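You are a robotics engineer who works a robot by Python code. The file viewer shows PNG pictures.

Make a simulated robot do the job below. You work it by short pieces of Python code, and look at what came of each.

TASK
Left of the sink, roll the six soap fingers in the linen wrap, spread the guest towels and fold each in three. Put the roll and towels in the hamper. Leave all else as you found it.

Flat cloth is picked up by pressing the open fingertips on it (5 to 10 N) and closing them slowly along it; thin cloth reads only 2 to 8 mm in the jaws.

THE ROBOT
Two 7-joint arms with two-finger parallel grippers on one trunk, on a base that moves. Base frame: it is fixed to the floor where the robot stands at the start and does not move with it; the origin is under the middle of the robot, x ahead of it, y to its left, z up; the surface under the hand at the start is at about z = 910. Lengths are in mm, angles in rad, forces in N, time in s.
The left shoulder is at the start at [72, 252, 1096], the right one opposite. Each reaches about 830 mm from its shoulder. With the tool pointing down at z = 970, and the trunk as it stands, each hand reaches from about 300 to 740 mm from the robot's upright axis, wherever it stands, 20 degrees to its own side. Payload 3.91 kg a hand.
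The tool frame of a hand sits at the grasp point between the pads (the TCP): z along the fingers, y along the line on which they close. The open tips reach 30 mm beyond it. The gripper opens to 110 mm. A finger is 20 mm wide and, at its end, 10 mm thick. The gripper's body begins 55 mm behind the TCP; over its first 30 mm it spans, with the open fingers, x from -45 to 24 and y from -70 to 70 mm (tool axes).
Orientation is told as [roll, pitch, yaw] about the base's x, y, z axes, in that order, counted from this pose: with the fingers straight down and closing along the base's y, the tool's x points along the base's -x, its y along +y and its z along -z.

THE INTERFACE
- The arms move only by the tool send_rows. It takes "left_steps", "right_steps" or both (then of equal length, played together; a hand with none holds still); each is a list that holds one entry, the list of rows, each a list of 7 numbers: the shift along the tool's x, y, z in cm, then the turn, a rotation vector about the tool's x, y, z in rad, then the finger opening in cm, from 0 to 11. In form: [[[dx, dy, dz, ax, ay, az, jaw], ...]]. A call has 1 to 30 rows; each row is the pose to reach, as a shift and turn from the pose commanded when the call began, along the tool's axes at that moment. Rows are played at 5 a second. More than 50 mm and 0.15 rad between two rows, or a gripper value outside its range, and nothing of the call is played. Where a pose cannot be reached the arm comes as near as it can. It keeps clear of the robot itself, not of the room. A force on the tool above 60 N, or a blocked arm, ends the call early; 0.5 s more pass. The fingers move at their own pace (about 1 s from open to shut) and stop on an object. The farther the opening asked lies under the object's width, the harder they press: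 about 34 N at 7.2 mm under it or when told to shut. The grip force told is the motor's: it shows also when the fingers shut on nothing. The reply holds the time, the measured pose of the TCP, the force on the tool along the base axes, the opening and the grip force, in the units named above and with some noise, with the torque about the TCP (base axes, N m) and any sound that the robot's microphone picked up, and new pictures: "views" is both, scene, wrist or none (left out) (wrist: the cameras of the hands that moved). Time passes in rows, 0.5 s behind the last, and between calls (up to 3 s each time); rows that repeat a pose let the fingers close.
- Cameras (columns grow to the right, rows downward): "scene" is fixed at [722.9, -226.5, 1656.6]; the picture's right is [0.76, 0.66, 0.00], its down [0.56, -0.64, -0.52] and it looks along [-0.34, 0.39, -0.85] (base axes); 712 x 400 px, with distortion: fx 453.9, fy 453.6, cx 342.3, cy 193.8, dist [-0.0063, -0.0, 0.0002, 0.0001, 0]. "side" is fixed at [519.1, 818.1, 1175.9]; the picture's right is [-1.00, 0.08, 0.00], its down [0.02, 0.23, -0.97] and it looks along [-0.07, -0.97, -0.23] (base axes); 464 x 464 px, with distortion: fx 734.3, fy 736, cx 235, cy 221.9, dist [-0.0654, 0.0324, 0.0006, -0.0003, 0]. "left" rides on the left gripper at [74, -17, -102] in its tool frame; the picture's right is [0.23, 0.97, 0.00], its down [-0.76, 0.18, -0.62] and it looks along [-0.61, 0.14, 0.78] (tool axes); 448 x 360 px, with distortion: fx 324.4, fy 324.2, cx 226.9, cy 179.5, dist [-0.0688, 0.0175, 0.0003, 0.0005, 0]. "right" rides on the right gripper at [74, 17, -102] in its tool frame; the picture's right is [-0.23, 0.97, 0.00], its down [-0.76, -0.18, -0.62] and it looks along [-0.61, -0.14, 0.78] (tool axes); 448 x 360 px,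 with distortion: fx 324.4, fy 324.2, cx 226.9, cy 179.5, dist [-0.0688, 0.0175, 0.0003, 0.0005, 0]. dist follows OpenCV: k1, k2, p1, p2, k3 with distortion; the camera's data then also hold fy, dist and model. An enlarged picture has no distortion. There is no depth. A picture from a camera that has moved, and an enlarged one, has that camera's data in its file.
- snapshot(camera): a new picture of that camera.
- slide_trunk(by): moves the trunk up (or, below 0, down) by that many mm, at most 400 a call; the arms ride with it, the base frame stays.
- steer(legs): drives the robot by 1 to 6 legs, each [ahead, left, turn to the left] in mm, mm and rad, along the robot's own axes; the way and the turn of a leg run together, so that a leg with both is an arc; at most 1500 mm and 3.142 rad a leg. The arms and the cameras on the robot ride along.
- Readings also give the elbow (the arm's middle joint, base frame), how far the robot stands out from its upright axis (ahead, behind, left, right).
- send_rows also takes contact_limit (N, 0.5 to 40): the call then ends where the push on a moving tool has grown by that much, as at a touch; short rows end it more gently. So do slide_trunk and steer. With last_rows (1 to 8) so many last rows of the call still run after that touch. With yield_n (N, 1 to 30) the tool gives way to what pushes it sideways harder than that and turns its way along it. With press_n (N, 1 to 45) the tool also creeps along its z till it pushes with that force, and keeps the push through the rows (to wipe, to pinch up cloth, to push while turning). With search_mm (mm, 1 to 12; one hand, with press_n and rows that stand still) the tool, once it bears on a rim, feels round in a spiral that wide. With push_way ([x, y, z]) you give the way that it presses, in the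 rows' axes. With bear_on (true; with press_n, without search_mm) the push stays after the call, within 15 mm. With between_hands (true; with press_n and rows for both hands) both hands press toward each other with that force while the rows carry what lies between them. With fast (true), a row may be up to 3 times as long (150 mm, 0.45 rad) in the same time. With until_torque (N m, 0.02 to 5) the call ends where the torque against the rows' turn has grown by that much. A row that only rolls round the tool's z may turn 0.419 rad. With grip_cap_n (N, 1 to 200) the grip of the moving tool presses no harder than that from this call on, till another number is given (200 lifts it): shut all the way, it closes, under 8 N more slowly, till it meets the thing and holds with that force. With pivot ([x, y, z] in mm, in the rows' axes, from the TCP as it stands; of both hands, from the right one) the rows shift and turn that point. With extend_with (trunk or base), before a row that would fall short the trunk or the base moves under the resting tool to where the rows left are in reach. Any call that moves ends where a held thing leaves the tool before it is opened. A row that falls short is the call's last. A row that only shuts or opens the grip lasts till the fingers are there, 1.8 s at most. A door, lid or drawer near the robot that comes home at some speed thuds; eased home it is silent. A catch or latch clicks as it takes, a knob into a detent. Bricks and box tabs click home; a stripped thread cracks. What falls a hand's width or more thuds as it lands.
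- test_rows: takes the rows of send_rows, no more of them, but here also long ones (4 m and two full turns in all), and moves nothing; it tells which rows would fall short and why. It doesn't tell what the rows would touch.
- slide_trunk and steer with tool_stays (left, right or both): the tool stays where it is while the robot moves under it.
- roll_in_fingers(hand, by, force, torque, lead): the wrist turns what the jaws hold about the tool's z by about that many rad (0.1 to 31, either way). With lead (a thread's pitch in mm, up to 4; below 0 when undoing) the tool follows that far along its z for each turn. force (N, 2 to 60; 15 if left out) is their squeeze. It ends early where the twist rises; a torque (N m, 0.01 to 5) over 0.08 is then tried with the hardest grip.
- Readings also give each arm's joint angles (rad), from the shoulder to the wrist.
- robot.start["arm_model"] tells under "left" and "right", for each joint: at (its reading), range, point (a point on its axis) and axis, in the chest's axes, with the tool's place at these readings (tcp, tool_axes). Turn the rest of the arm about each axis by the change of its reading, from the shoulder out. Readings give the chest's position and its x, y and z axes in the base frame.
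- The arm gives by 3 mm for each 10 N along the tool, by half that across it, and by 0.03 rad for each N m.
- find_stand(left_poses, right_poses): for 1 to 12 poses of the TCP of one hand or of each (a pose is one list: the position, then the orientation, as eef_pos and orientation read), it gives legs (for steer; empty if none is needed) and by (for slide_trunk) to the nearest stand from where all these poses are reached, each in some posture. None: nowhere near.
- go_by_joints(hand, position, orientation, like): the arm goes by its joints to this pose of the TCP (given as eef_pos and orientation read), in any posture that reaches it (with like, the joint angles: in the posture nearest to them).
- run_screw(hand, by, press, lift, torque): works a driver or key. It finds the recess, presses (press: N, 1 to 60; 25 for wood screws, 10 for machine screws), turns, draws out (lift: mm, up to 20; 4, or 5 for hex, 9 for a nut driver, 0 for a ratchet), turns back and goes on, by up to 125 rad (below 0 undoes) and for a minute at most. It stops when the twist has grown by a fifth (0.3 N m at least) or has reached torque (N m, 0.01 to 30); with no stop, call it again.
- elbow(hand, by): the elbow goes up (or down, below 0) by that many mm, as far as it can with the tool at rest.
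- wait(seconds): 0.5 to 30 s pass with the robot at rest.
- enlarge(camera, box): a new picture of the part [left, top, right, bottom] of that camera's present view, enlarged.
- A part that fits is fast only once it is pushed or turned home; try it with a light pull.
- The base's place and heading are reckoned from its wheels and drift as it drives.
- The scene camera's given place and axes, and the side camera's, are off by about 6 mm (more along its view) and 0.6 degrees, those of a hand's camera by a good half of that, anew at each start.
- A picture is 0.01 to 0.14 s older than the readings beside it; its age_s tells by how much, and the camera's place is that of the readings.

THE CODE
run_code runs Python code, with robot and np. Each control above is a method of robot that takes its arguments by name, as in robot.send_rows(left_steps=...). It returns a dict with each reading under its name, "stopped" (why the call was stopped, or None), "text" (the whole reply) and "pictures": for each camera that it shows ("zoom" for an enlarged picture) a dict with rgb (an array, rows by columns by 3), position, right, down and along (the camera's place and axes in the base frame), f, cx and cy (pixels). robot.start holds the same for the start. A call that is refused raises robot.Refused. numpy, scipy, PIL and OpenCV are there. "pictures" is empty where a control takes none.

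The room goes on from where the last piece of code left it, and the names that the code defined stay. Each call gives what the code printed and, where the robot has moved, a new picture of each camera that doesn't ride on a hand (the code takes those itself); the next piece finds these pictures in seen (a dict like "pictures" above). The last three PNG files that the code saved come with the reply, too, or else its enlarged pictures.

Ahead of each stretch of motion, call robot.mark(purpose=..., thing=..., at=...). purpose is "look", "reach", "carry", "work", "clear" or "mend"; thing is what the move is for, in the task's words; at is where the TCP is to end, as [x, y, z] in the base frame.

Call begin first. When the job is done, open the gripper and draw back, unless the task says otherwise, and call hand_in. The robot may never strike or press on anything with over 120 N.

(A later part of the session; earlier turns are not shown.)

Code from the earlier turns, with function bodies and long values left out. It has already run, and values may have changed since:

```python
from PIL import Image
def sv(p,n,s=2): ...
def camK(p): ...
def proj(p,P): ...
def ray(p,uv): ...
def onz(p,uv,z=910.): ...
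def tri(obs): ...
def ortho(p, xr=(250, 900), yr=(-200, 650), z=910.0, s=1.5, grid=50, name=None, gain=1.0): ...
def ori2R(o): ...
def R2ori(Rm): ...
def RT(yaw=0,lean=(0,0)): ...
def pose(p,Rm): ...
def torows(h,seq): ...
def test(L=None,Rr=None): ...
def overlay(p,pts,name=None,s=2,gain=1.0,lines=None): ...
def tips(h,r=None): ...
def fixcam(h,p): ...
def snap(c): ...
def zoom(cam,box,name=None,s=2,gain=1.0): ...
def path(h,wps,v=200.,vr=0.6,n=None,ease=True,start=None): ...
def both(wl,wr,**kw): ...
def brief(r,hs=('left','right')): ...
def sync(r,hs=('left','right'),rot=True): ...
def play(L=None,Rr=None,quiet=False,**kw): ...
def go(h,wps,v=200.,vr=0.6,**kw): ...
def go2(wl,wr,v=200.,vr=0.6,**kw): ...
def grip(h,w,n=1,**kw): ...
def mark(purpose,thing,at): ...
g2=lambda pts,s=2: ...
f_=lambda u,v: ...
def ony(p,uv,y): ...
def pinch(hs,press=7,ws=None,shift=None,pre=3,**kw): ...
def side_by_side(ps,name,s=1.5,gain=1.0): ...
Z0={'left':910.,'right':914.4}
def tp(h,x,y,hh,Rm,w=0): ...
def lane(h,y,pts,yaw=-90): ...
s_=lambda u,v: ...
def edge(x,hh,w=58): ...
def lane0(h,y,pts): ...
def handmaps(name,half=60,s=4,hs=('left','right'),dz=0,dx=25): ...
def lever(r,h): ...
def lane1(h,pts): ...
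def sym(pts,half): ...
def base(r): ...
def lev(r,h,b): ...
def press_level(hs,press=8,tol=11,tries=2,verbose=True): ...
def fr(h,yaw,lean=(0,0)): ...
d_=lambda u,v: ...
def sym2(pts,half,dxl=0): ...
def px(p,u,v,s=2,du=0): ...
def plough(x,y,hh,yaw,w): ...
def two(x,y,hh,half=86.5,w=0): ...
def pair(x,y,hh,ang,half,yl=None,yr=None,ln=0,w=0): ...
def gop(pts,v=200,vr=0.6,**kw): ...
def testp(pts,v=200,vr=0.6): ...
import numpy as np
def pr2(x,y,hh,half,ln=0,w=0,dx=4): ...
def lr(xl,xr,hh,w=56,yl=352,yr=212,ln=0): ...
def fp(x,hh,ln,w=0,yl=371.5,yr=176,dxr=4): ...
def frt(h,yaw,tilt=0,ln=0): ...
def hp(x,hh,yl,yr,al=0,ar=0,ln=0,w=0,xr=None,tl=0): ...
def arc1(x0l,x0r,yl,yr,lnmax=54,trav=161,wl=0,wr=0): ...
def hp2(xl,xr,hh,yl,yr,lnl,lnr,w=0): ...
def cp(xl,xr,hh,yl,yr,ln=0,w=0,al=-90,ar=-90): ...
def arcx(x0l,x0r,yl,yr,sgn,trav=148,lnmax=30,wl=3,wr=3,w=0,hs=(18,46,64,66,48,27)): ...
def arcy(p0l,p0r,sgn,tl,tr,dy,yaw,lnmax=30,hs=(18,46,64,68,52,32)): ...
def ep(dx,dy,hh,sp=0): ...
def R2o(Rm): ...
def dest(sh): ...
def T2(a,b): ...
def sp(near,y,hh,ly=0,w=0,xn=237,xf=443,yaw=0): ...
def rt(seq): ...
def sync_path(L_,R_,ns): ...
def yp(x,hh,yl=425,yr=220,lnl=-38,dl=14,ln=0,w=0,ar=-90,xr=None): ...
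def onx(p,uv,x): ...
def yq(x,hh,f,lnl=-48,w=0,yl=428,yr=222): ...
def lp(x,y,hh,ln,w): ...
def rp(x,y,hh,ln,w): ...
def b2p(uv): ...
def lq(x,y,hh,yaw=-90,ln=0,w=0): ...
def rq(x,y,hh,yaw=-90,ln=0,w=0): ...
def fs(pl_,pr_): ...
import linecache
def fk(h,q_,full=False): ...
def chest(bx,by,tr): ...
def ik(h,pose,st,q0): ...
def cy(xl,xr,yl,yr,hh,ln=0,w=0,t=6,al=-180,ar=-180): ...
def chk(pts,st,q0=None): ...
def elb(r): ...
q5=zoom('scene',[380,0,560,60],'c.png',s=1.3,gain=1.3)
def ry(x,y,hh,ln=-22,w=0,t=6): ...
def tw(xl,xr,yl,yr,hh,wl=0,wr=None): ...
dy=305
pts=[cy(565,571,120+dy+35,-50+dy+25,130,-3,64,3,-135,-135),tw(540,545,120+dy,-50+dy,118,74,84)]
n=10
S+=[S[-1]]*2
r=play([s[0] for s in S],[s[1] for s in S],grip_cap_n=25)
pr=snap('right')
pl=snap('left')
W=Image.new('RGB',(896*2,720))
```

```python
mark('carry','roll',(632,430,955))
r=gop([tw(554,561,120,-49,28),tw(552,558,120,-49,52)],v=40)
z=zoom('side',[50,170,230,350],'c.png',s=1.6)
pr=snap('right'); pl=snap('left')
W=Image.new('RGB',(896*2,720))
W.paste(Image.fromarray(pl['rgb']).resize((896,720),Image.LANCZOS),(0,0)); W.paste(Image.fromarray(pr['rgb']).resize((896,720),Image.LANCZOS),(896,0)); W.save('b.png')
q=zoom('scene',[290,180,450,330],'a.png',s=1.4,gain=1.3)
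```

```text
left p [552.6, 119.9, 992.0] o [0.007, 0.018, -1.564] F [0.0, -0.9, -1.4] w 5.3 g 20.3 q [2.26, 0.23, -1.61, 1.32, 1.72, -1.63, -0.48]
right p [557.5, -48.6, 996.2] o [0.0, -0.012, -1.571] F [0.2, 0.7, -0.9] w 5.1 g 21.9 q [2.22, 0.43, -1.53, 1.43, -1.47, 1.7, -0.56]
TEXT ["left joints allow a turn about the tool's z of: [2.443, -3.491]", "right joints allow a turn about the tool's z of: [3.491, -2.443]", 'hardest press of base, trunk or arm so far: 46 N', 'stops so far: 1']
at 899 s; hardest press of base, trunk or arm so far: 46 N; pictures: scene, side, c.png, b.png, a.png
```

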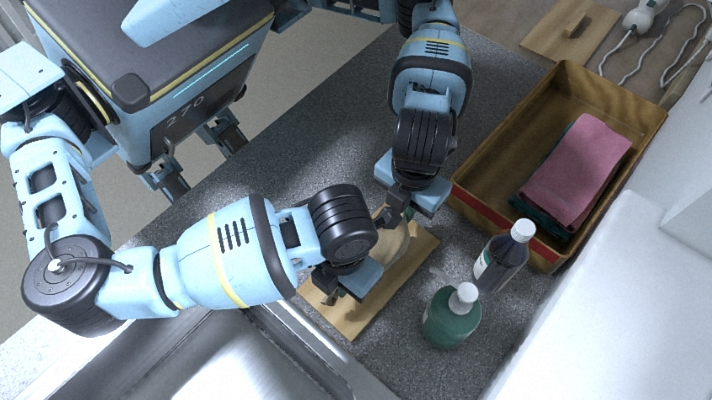

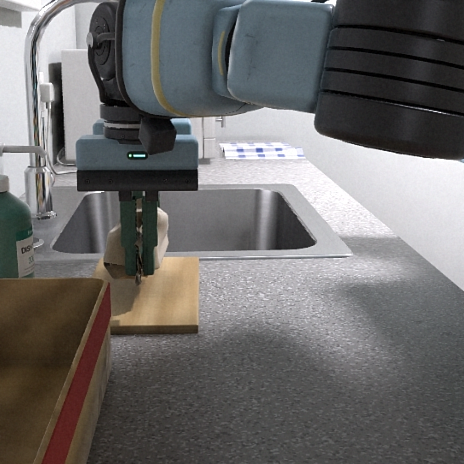

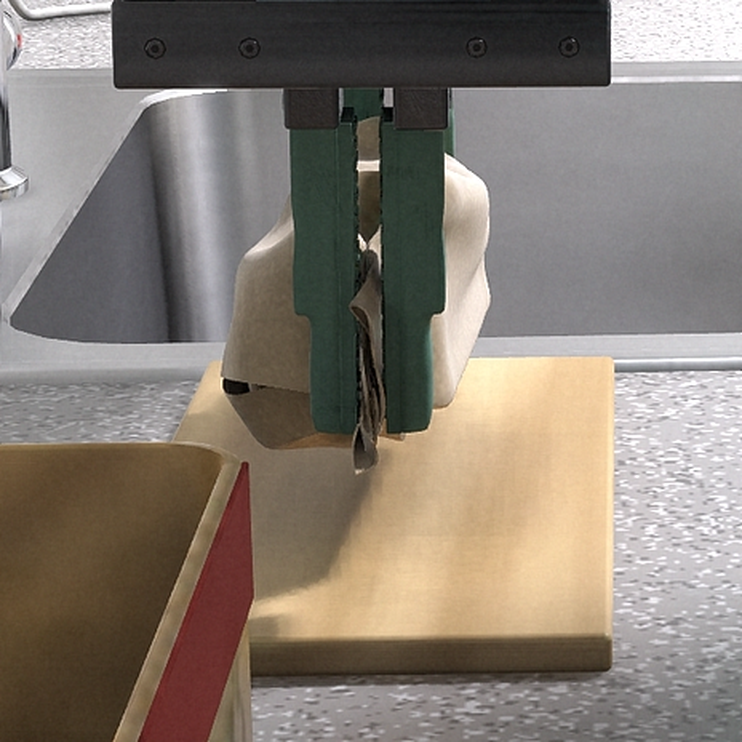

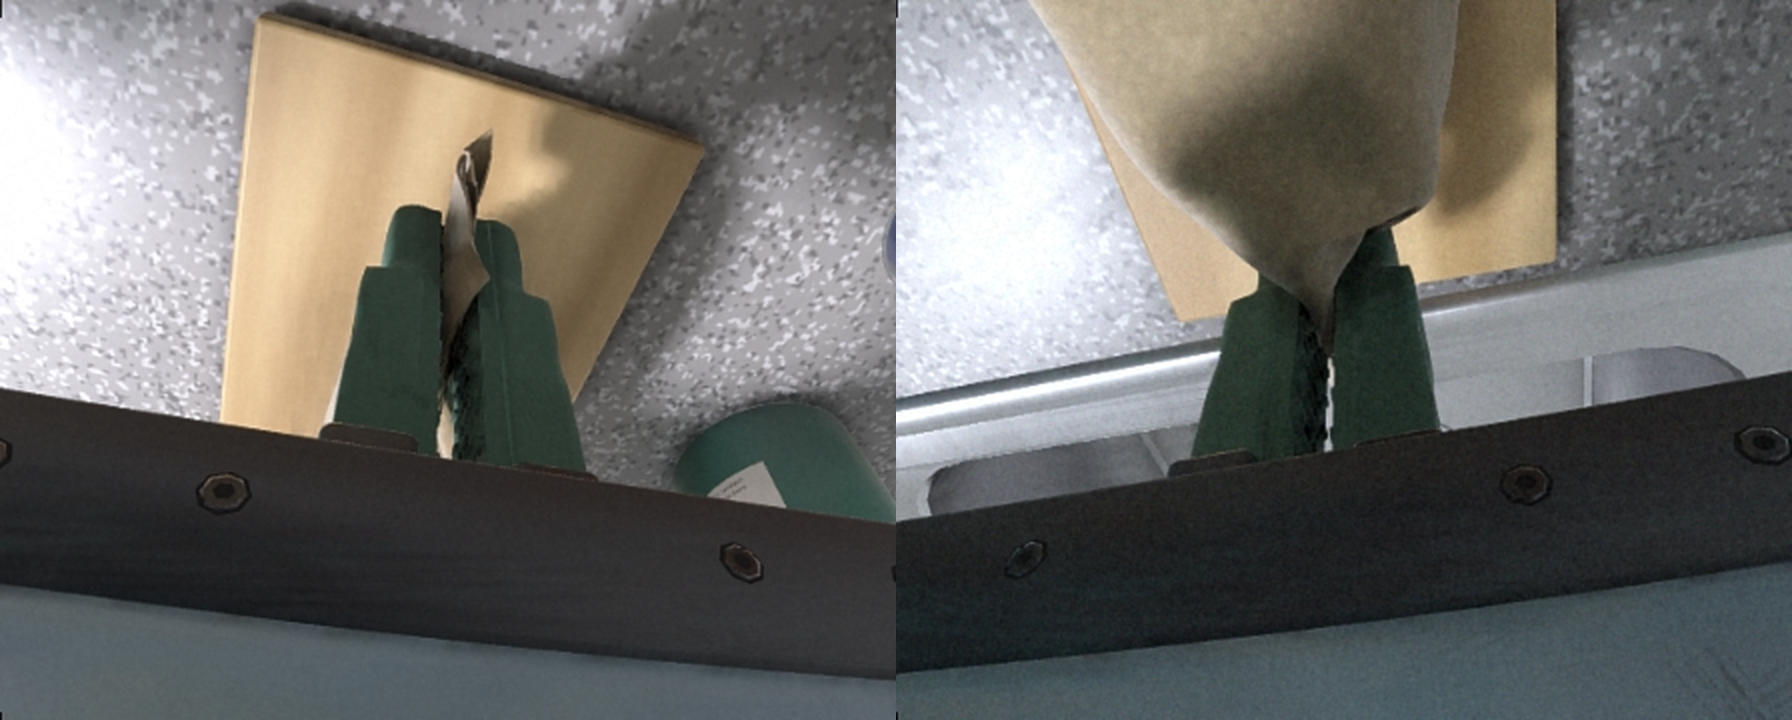

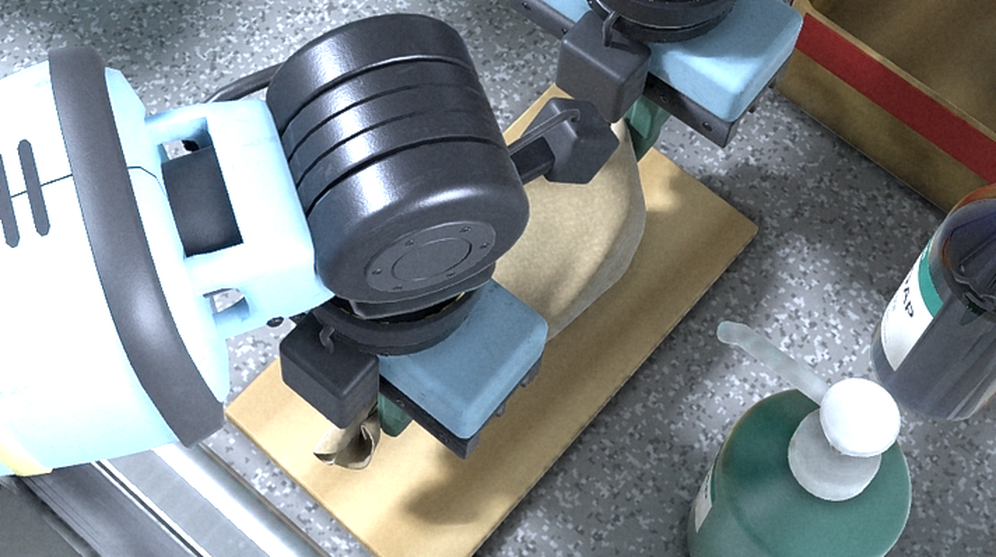

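```python
r=gop([tw(546,552,130,-39,95),tw(536,542,190,21,122)],v=110); elb(r)
assert r['left_width']>3 and r['right_width']>3
r=robot.steer(legs=[[0,301,-0.005]]); sync(r,rot=False); brief(r); elb(r); print([l for l in r['text'].split('\n') if l.startswith('robot x')])
assert not r['stopped'] and r['left_width']>3 and r['right_width']>3
PR1=[tw(600,606,500,331,124),tw(627,633,502,333,112)]
print(testp(PR1+[tw(627,633,502,333,40),tw(631,637,502,333,6)],v=100))
r=gop(PR1,v=100); elb(r)
handmaps('a.png',half=90,s=3.5,dz=78,dx=10)
q=zoom('scene',[430,40,690,290],'b.png',s=1.5,gain=1.3)
```

```text
left p [535.6, 190.1, 1062.3] o [0.005, 0.018, -1.564] F [0.2, -1.0, -1.5] w 5.3 g 20.2 q [2.38, 0.42, -1.55, 1.45, 1.8, -1.75, -0.52]
right p [542.0, 22.4, 1066.1] o [-0.002, -0.01, -1.569] F [0.1, 0.6, -0.8] w 5.1 g 21.0 q [2.34, 0.24, -1.49, 1.29, -1.37, 1.78, -0.48]
TEXT ["left joints allow a turn about the tool's z of: [2.443, -3.84]", "right joints allow a turn about the tool's z of: [3.84, -2.443]", 'hardest press of base, trunk or arm so far: 46 N', 'stops so far: 1']
['left_elbow: [358.9, 433.9, 1193.1]', 'right_elbow: [377.2, -228.0, 1188.1]', 'chest position: [40.1, 73.1, 1112.0]']
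left p [535.2, 485.6, 1061.8] o [0.005, 0.018, -1.569] F [-0.1, -0.8, -1.8] w 5.3 g 20.8 q [2.38, 0.42, -1.55, 1.45, 1.8, -1.75, -0.52]
right p [540.0, 318.0, 1065.9] o [-0.002, -0.012, -1.576] F [0.2, 0.7, -0.7] w 5.1 g 21.4 q [2.34, 0.24, -1.49, 1.3, -1.37, 1.78, -0.48]
TEXT ['hardest press of base, trunk or arm so far: 46 N', 'stops so far: 1']
['left_elbow: [361.1, 729.9, 1193.1]', 'right_elbow: [373.9, 69.1, 1187.9]', 'chest position: [38.9, 372.2, 1111.9]']
['robot x, y, heading: [-15.4, 368.0, -0.005]']
(12, 'every row is in reach')
left p [626.6, 500.4, 1052.2] o [0.003, 0.018, -1.571] F [0.0, -1.2, -1.3] w 5.3 g 20.6 q [2.32, 0.24, -1.56, 0.93, 1.7, -1.77, -0.86]
right p [633.4, 331.9, 1055.8] o [-0.005, -0.01, -1.578] F [-0.2, 0.5, -0.9] w 5.1 g 21.8 q [2.32, -0.1, -1.54, 0.52, -1.46, 1.79, -0.94]
TEXT ["left joints allow a turn about the tool's z of: [2.094, -3.84]", "right joints allow a turn about the tool's z of: [3.84, -2.094]", 'hardest press of base, trunk or arm so far: 46 N', 'stops so far: 1']
['left_elbow: [379.1, 670.9, 1180.0]', 'right_elbow: [374.1, 181.9, 1180.1]', 'chest position: [39.0, 371.6, 1112.0]']
at 923 s; hardest press of base, trunk or arm so far: 46 N; pictures: scene, side, a.png, b.png
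```

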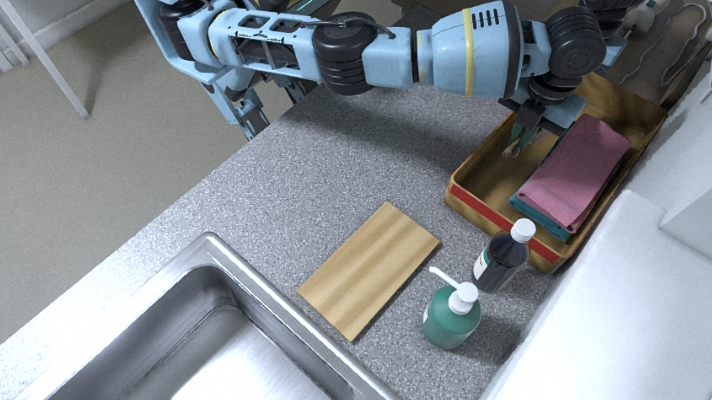

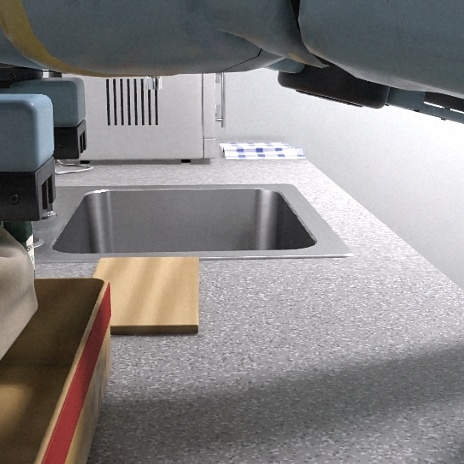

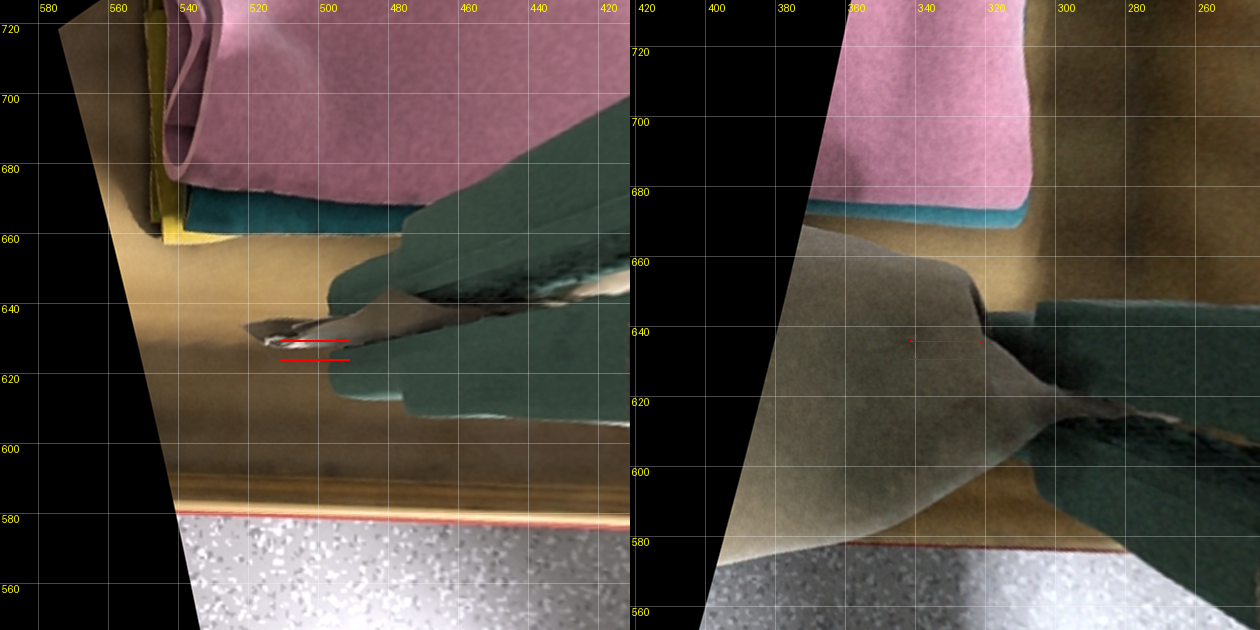

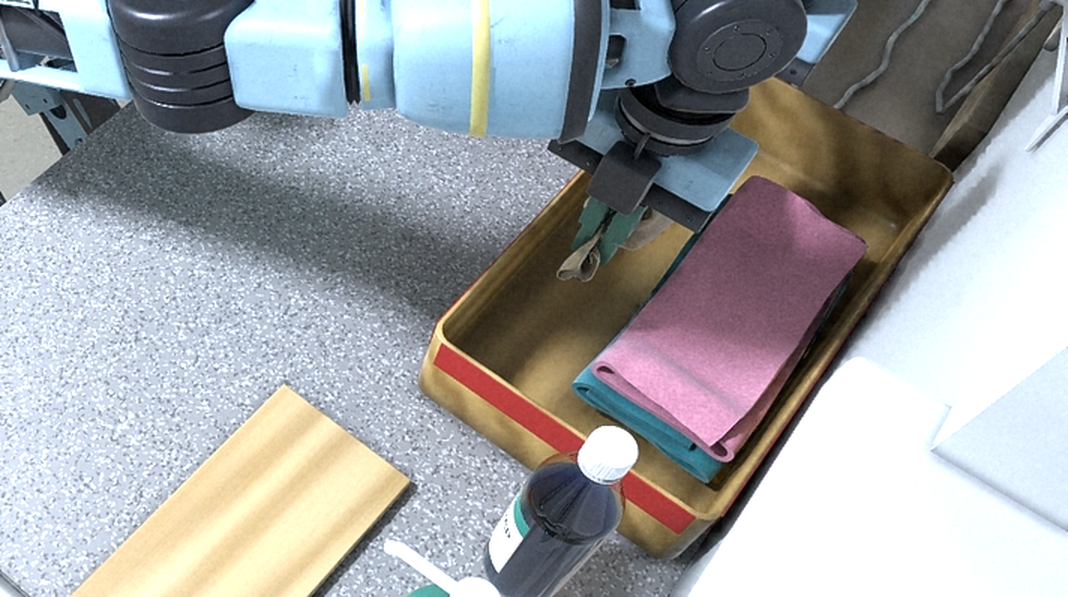

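```python
r=gop([tw(622,621,502,333,96),tw(621,620,502,333,36),tw(623,622,502,333,20),tw(628,627,502,333,9)],v=60); elb(r)
q=zoom('scene',[450,90,650,250],'b.png',s=1.5,gain=1.6)
pr=snap('right'); pl=snap('left')
W=Image.new('RGB',(896*2,720))
W.paste(Image.fromarray(pl['rgb']).resize((896,720),Image.LANCZOS),(0,0)); W.paste(Image.fromarray(pr['rgb']).resize((896,720),Image.LANCZOS),(896,0)); W.save('a.png')
```

```text
left p [628.6, 500.8, 950.1] o [0.003, 0.016, -1.571] F [0.0, -0.9, -0.7] w 5.3 g 20.9 q [2.17, 0.28, -1.61, 1.04, 1.64, -1.61, -0.81]
right p [626.5, 331.2, 953.4] o [-0.004, -0.012, -1.578] F [-0.2, 0.5, -0.1] w 5.1 g 21.5 q [2.16, 0.03, -1.58, 0.81, -1.52, 1.63, -0.78]
TEXT ["left joints allow a turn about the tool's z of: [2.094, -3.84]", "right joints allow a turn about the tool's z of: [3.84, -2.094]", 'hardest press of base, trunk or arm so far: 46 N', 'stops so far: 1']
['left_elbow: [384.1, 686.9, 1129.1]', 'right_elbow: [388.1, 139.9, 1127.1]', 'chest position: [39.0, 371.7, 1111.7]']
at 926 s; hardest press of base, trunk or arm so far: 46 N; pictures: scene, side, b.png, a.png
```

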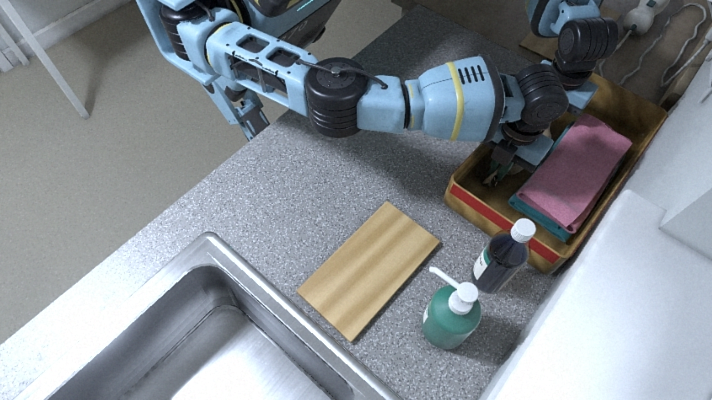

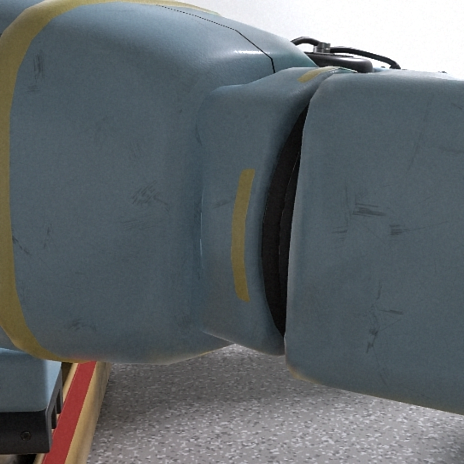

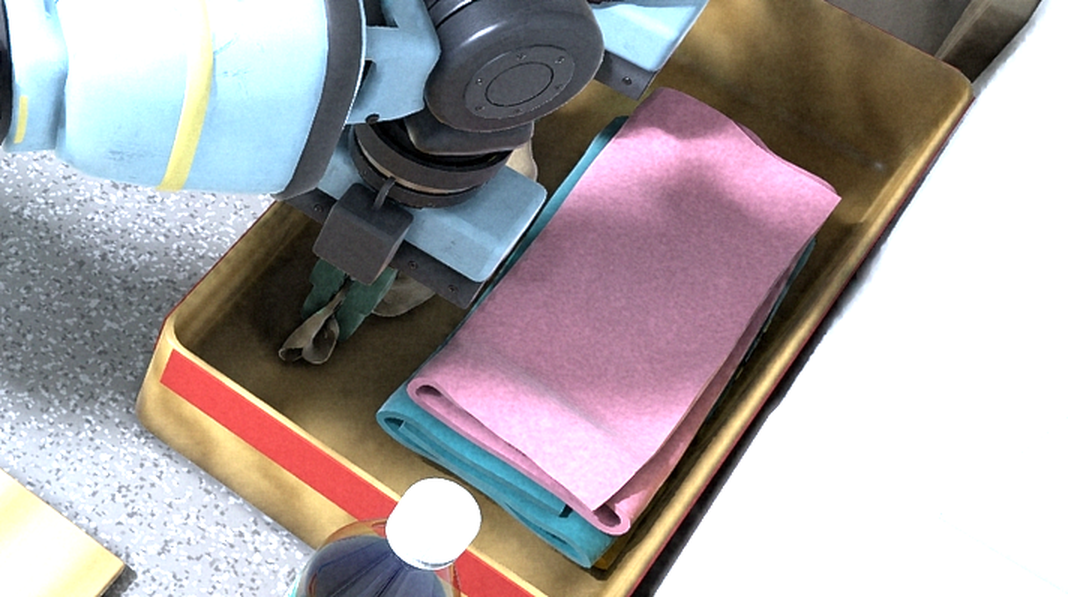

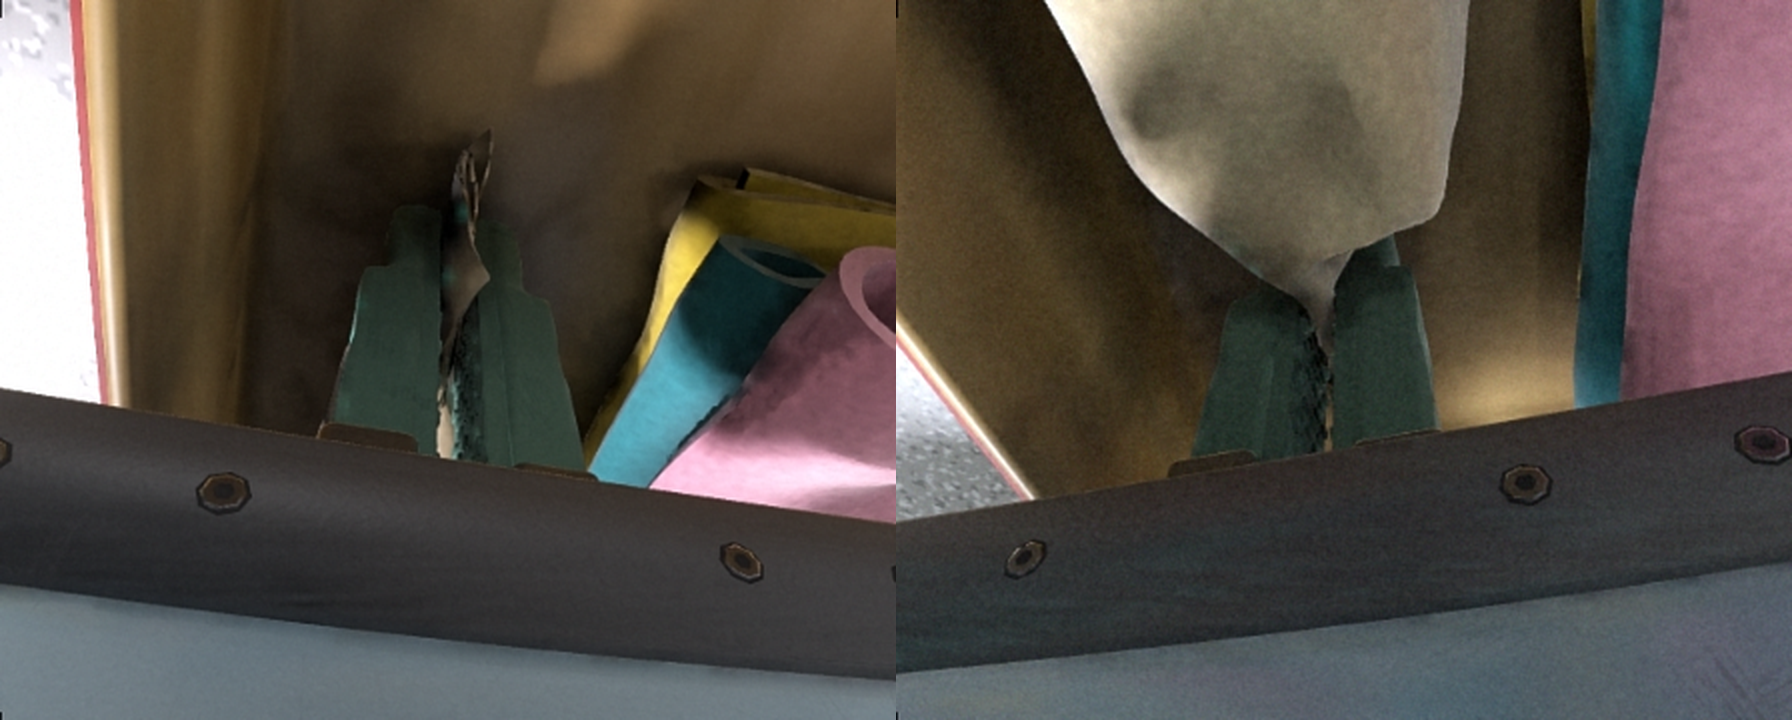

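```python
mark('clear','roll',(450,290,1100))
pts=[tw(628,627,502,333,9,20),tw(628,627,503,332,11,38),tw(628,627,506,329,50,42),tw(624,624,508,326,100,44),tw(570,572,504,312,140,60),tw(440,444,490,270,155,80)]
print(testp(pts,v=140))
r=gop(pts,v=130); elb(r)
q=zoom('scene',[440,50,680,280],'b.png',s=1.6,gain=1.5)
ortho(q,xr=(560,850),yr=(220,660),z=945,s=2.6,grid=20,gain=1.5,name='a.png')
z=zoom('side',[0,260,160,464],'c.png',s=1.6,gain=1.3)
```

```text
(14, 'every row is in reach')
left p [439.5, 488.7, 1095.3] o [0.01, 0.019, -1.569] F [0.4, -0.2, -0.8] w 80.7 g 0.0 q [2.46, 0.54, -1.48, 1.8, 1.94, -1.78, -0.25]
right p [443.4, 270.6, 1100.2] o [0.003, -0.011, -1.576] F [0.0, -0.3, -0.2] w 81.2 g 0.1 q [2.46, 0.48, -1.47, 1.75, -1.2, 1.78, -0.25]
TEXT ["left joints allow a turn about the tool's z of: [2.793, -3.491]", "right joints allow a turn about the tool's z of: [3.491, -2.793]", 'hardest press of base, trunk or arm so far: 46 N', 'stops so far: 1']
['left_elbow: [337.0, 768.0, 1215.0]', 'right_elbow: [341.1, -9.0, 1217.0]', 'chest position: [38.9, 371.7, 1111.6]']
at 930 s; hardest press of base, trunk or arm so far: 46 N; pictures: scene, side, b.png, a.png, c.png
```

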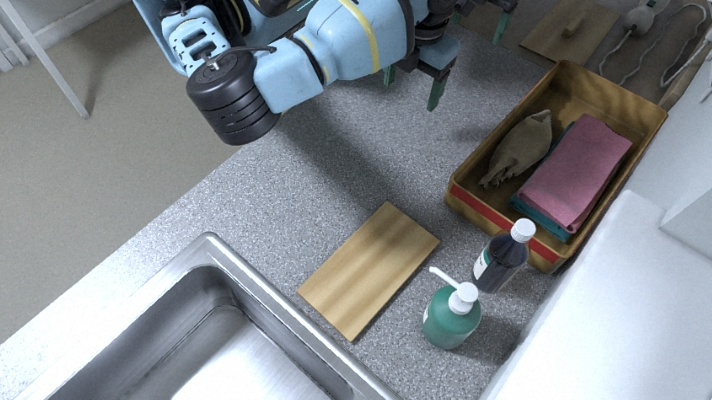

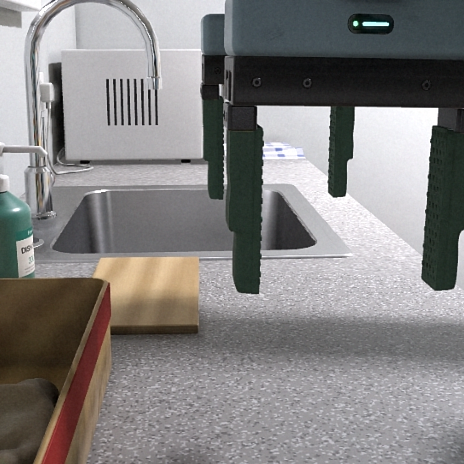

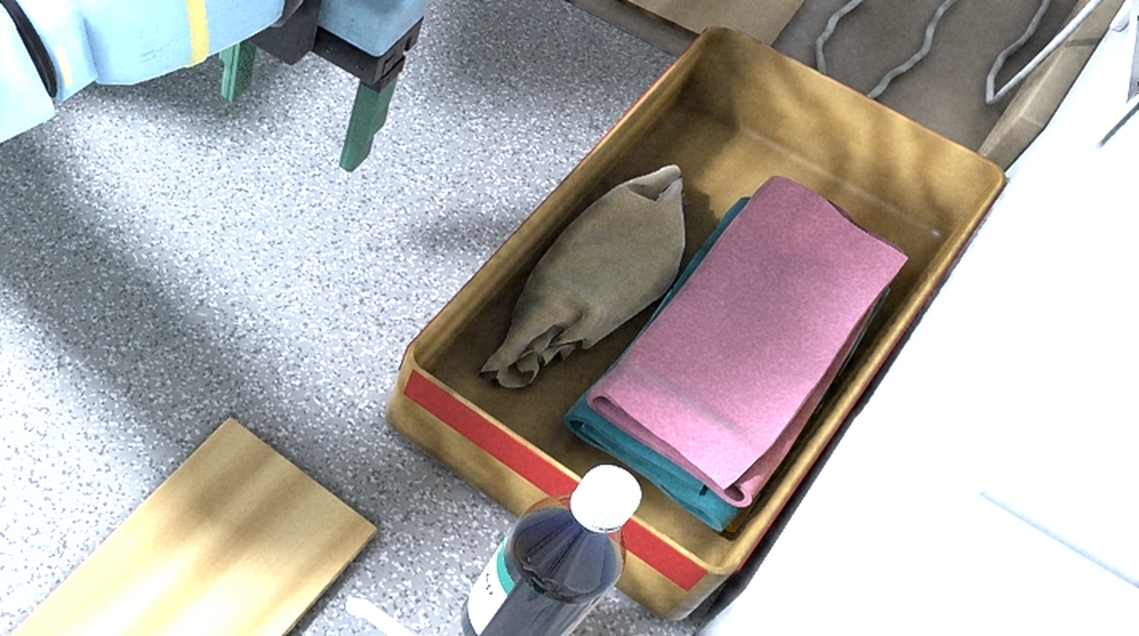

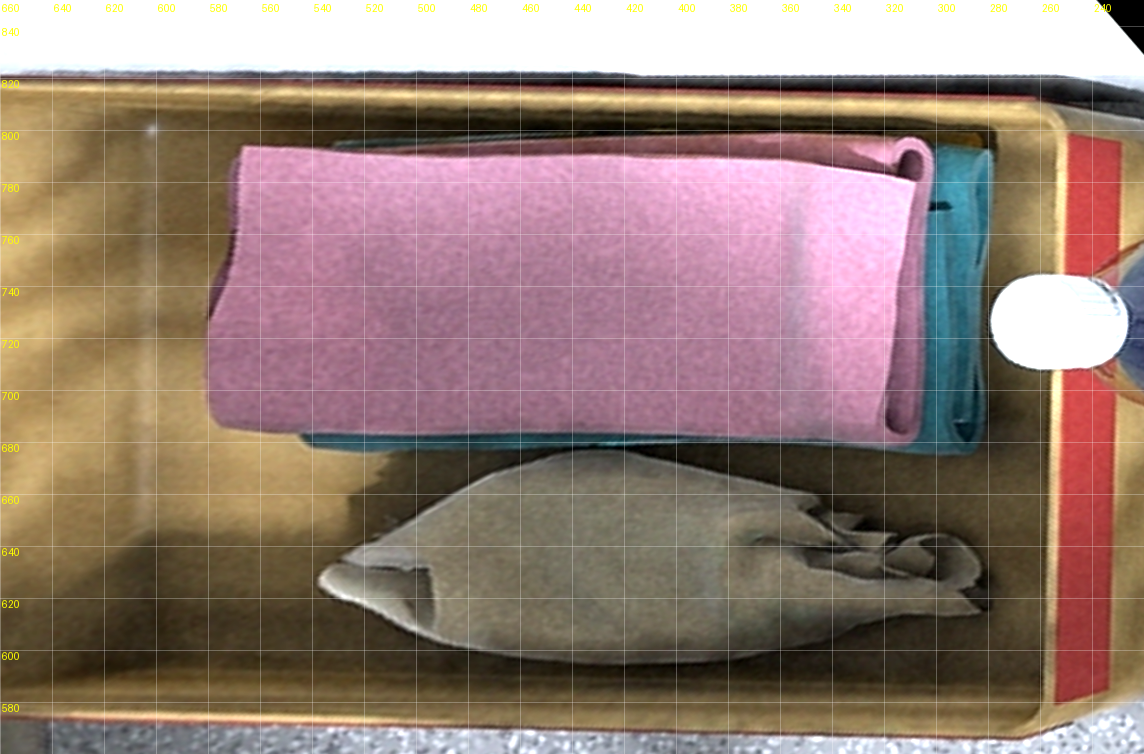

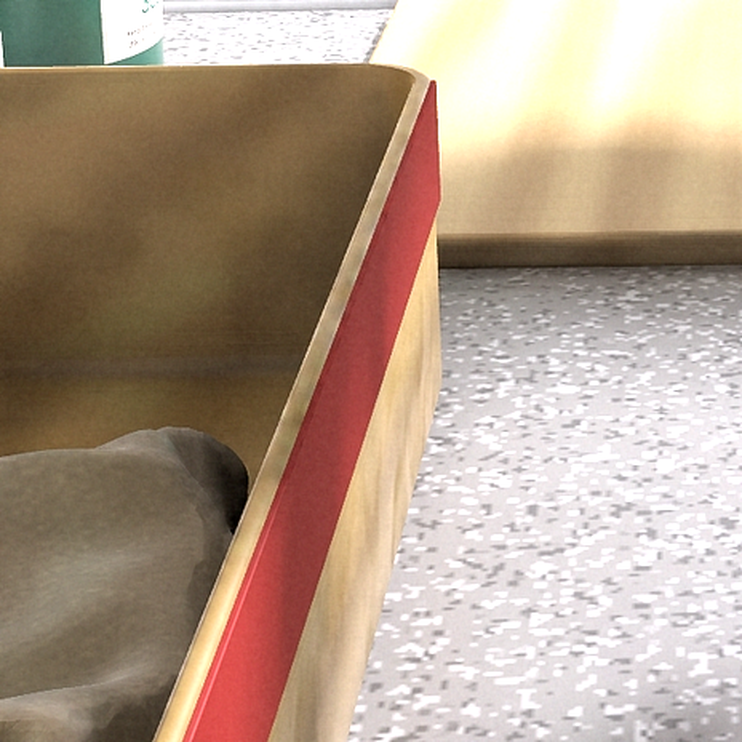

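```python
s1_=snap('scene'); s0=robot.start['pictures']['scene']['rgb']
bl=(0.5*s0.astype(float)+0.5*s1_['rgb'].astype(float)).astype(np.uint8)
Image.fromarray(bl).resize((1424,800),Image.LANCZOS).save('a.png')
def walk(o,name,depth=0):
    if isinstance(o,dict):
        if 'rgb' in o and 'position' in o: yield name,o
        elif depth<3:
            for k,v in list(o.items()):
                if isinstance(v,(dict,list,tuple)): yield from walk(v,name+'.'+str(k),depth+1)
    elif isinstance(o,(list,tuple)) and depth<2 and len(o)<20:
        for i,v in enumerate(o): yield from walk(v,name+'.%d'%i,depth+1)
found=[]
for k,v in list(globals().items()):
    if k.startswith('__'): continue
    for nm_,pc in walk(v,k):
        for P_j in ([215,790,930.],[215,790,1000.]):
            d=np.array(P_j)-np.array(pc['position'])
            if d@np.array(pc['along'])>0:
                uv=proj(pc,np.array([P_j]))[0]; H_,W_=pc['rgb'].shape[:2]
                if -10<uv[0]<W_+10 and -10<uv[1]<H_+10 and d@np.array(pc['along'])/np.linalg.norm(d)>0.6: found.append((nm_,pc)); break
print([(n_,np.round(p_['position'])) for n_,p_ in found])
qj=zoom('scene',[380,0,560,60],'c.png',s=1.3,gain=1.3)
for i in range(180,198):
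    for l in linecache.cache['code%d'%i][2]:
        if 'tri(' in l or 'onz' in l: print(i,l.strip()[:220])
```

```text
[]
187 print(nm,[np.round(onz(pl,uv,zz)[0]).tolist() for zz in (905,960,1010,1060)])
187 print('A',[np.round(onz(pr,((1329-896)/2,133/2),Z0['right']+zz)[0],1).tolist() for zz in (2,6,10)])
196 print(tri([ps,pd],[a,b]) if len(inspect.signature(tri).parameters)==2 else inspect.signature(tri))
at 930 s; hardest press of base, trunk or arm so far: 46 N; pictures: a.png, c.png
```

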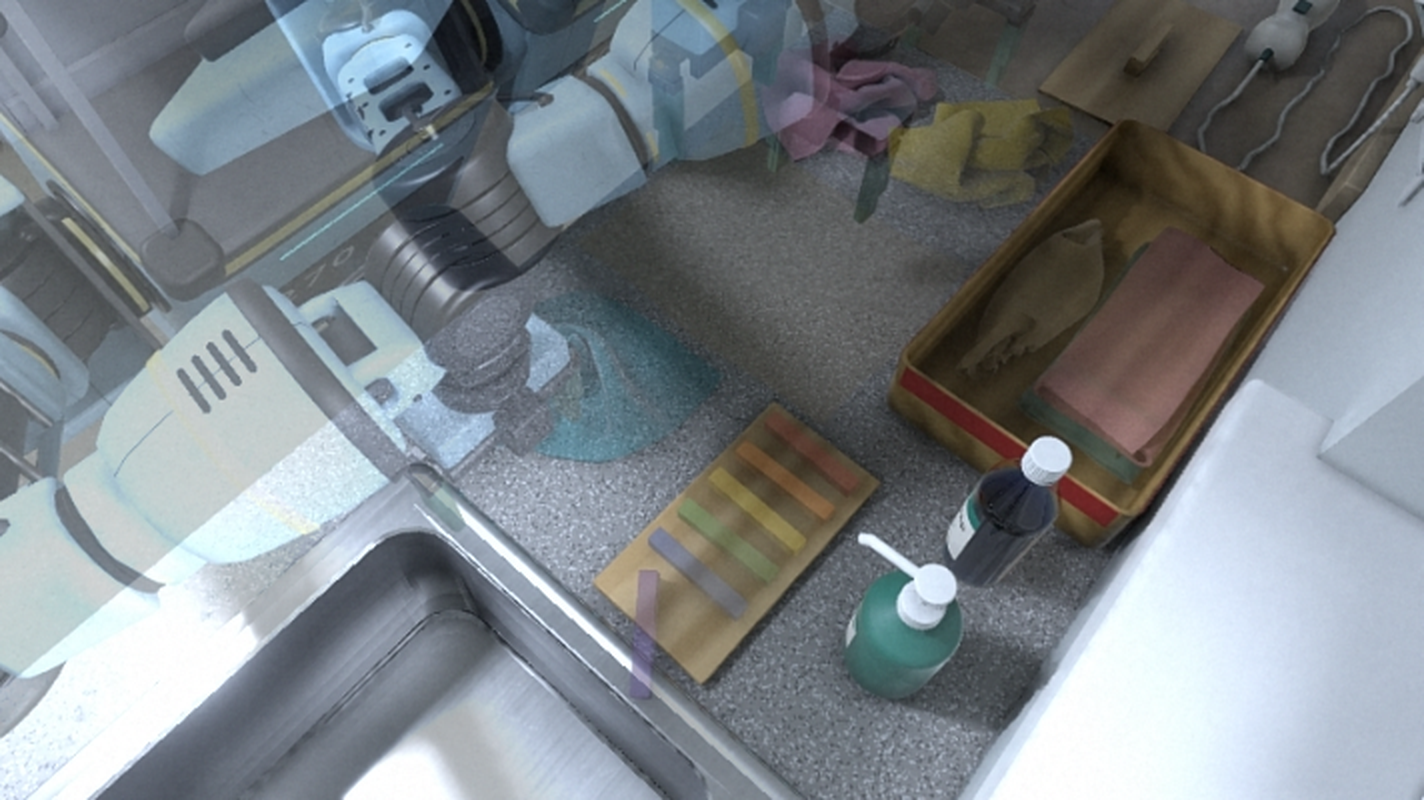

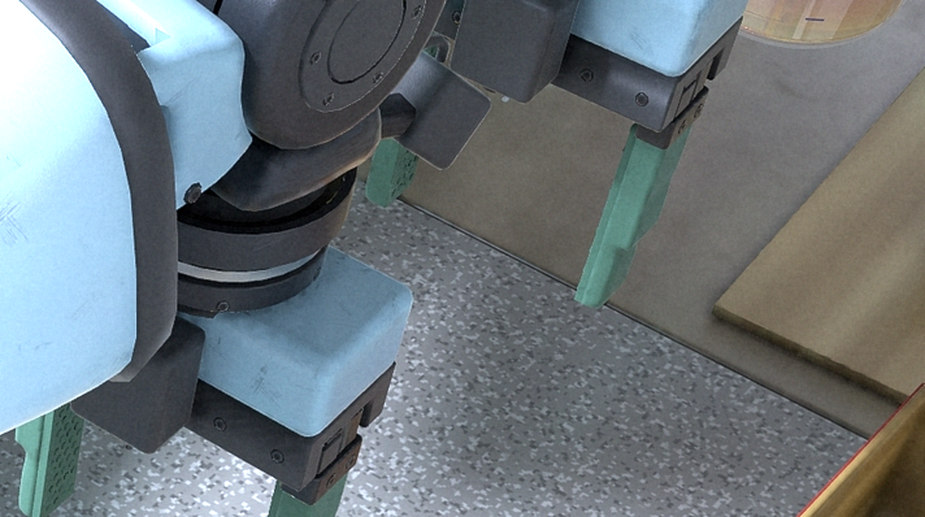

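```python
P_=onz(qj,np.array([[505,99]])/1.3,912); print(P_); uv=proj(s1_,P_)[0]; print(uv)
qa=zoom('scene',[int(uv[0])-20,0,int(uv[0])+20,22],'a.png',s=1.2,gain=1.4)
qb=zoom('scene',[465,95,575,200],'b.png',s=1.6,gain=2.2)
Image.fromarray(q5['rgb']).resize((925,520)).save('c.png')
```

```text
[[313.91 781.73 912.  ]]
[478.28   4.31]
at 930 s; hardest press of base, trunk or arm so far: 46 N; pictures: a.png, b.png, c.png
```

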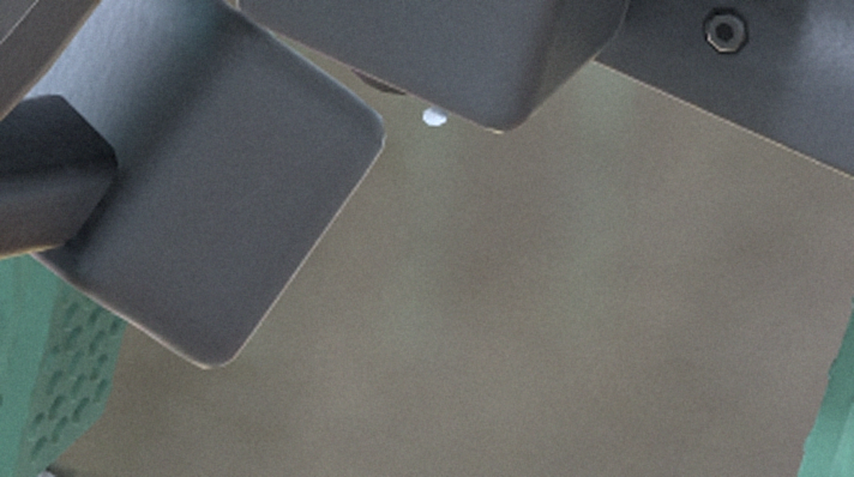

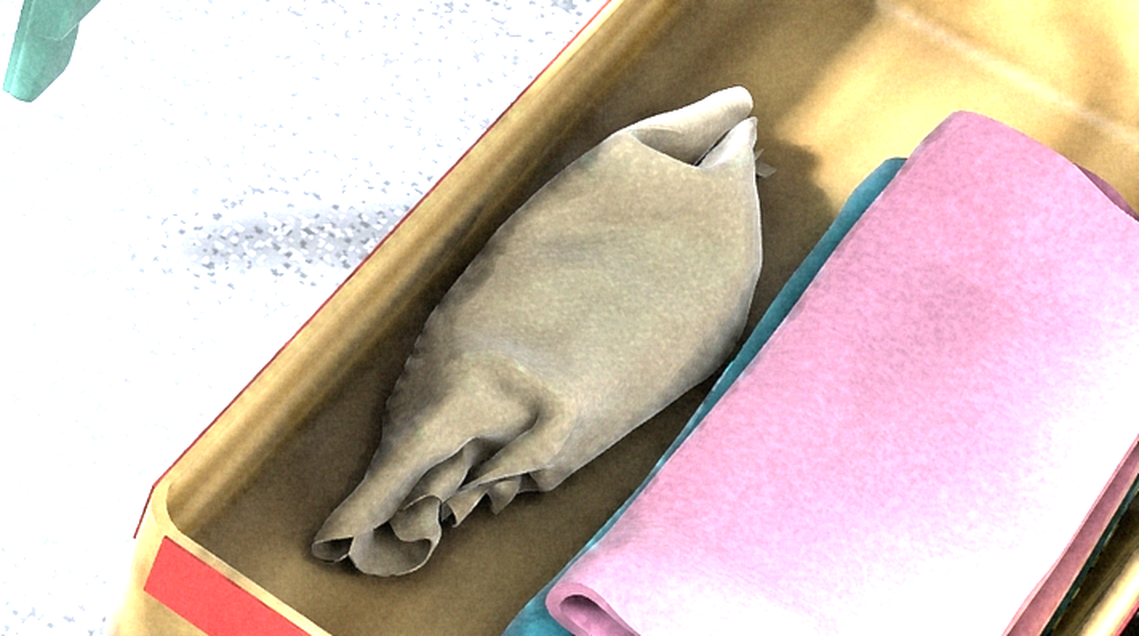

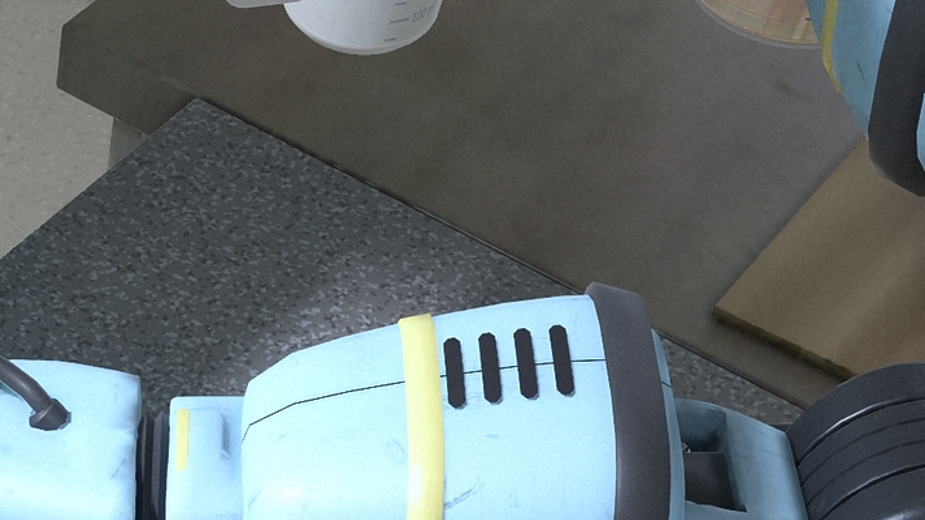

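Request:
hand_in()

```text
Handed in.
```

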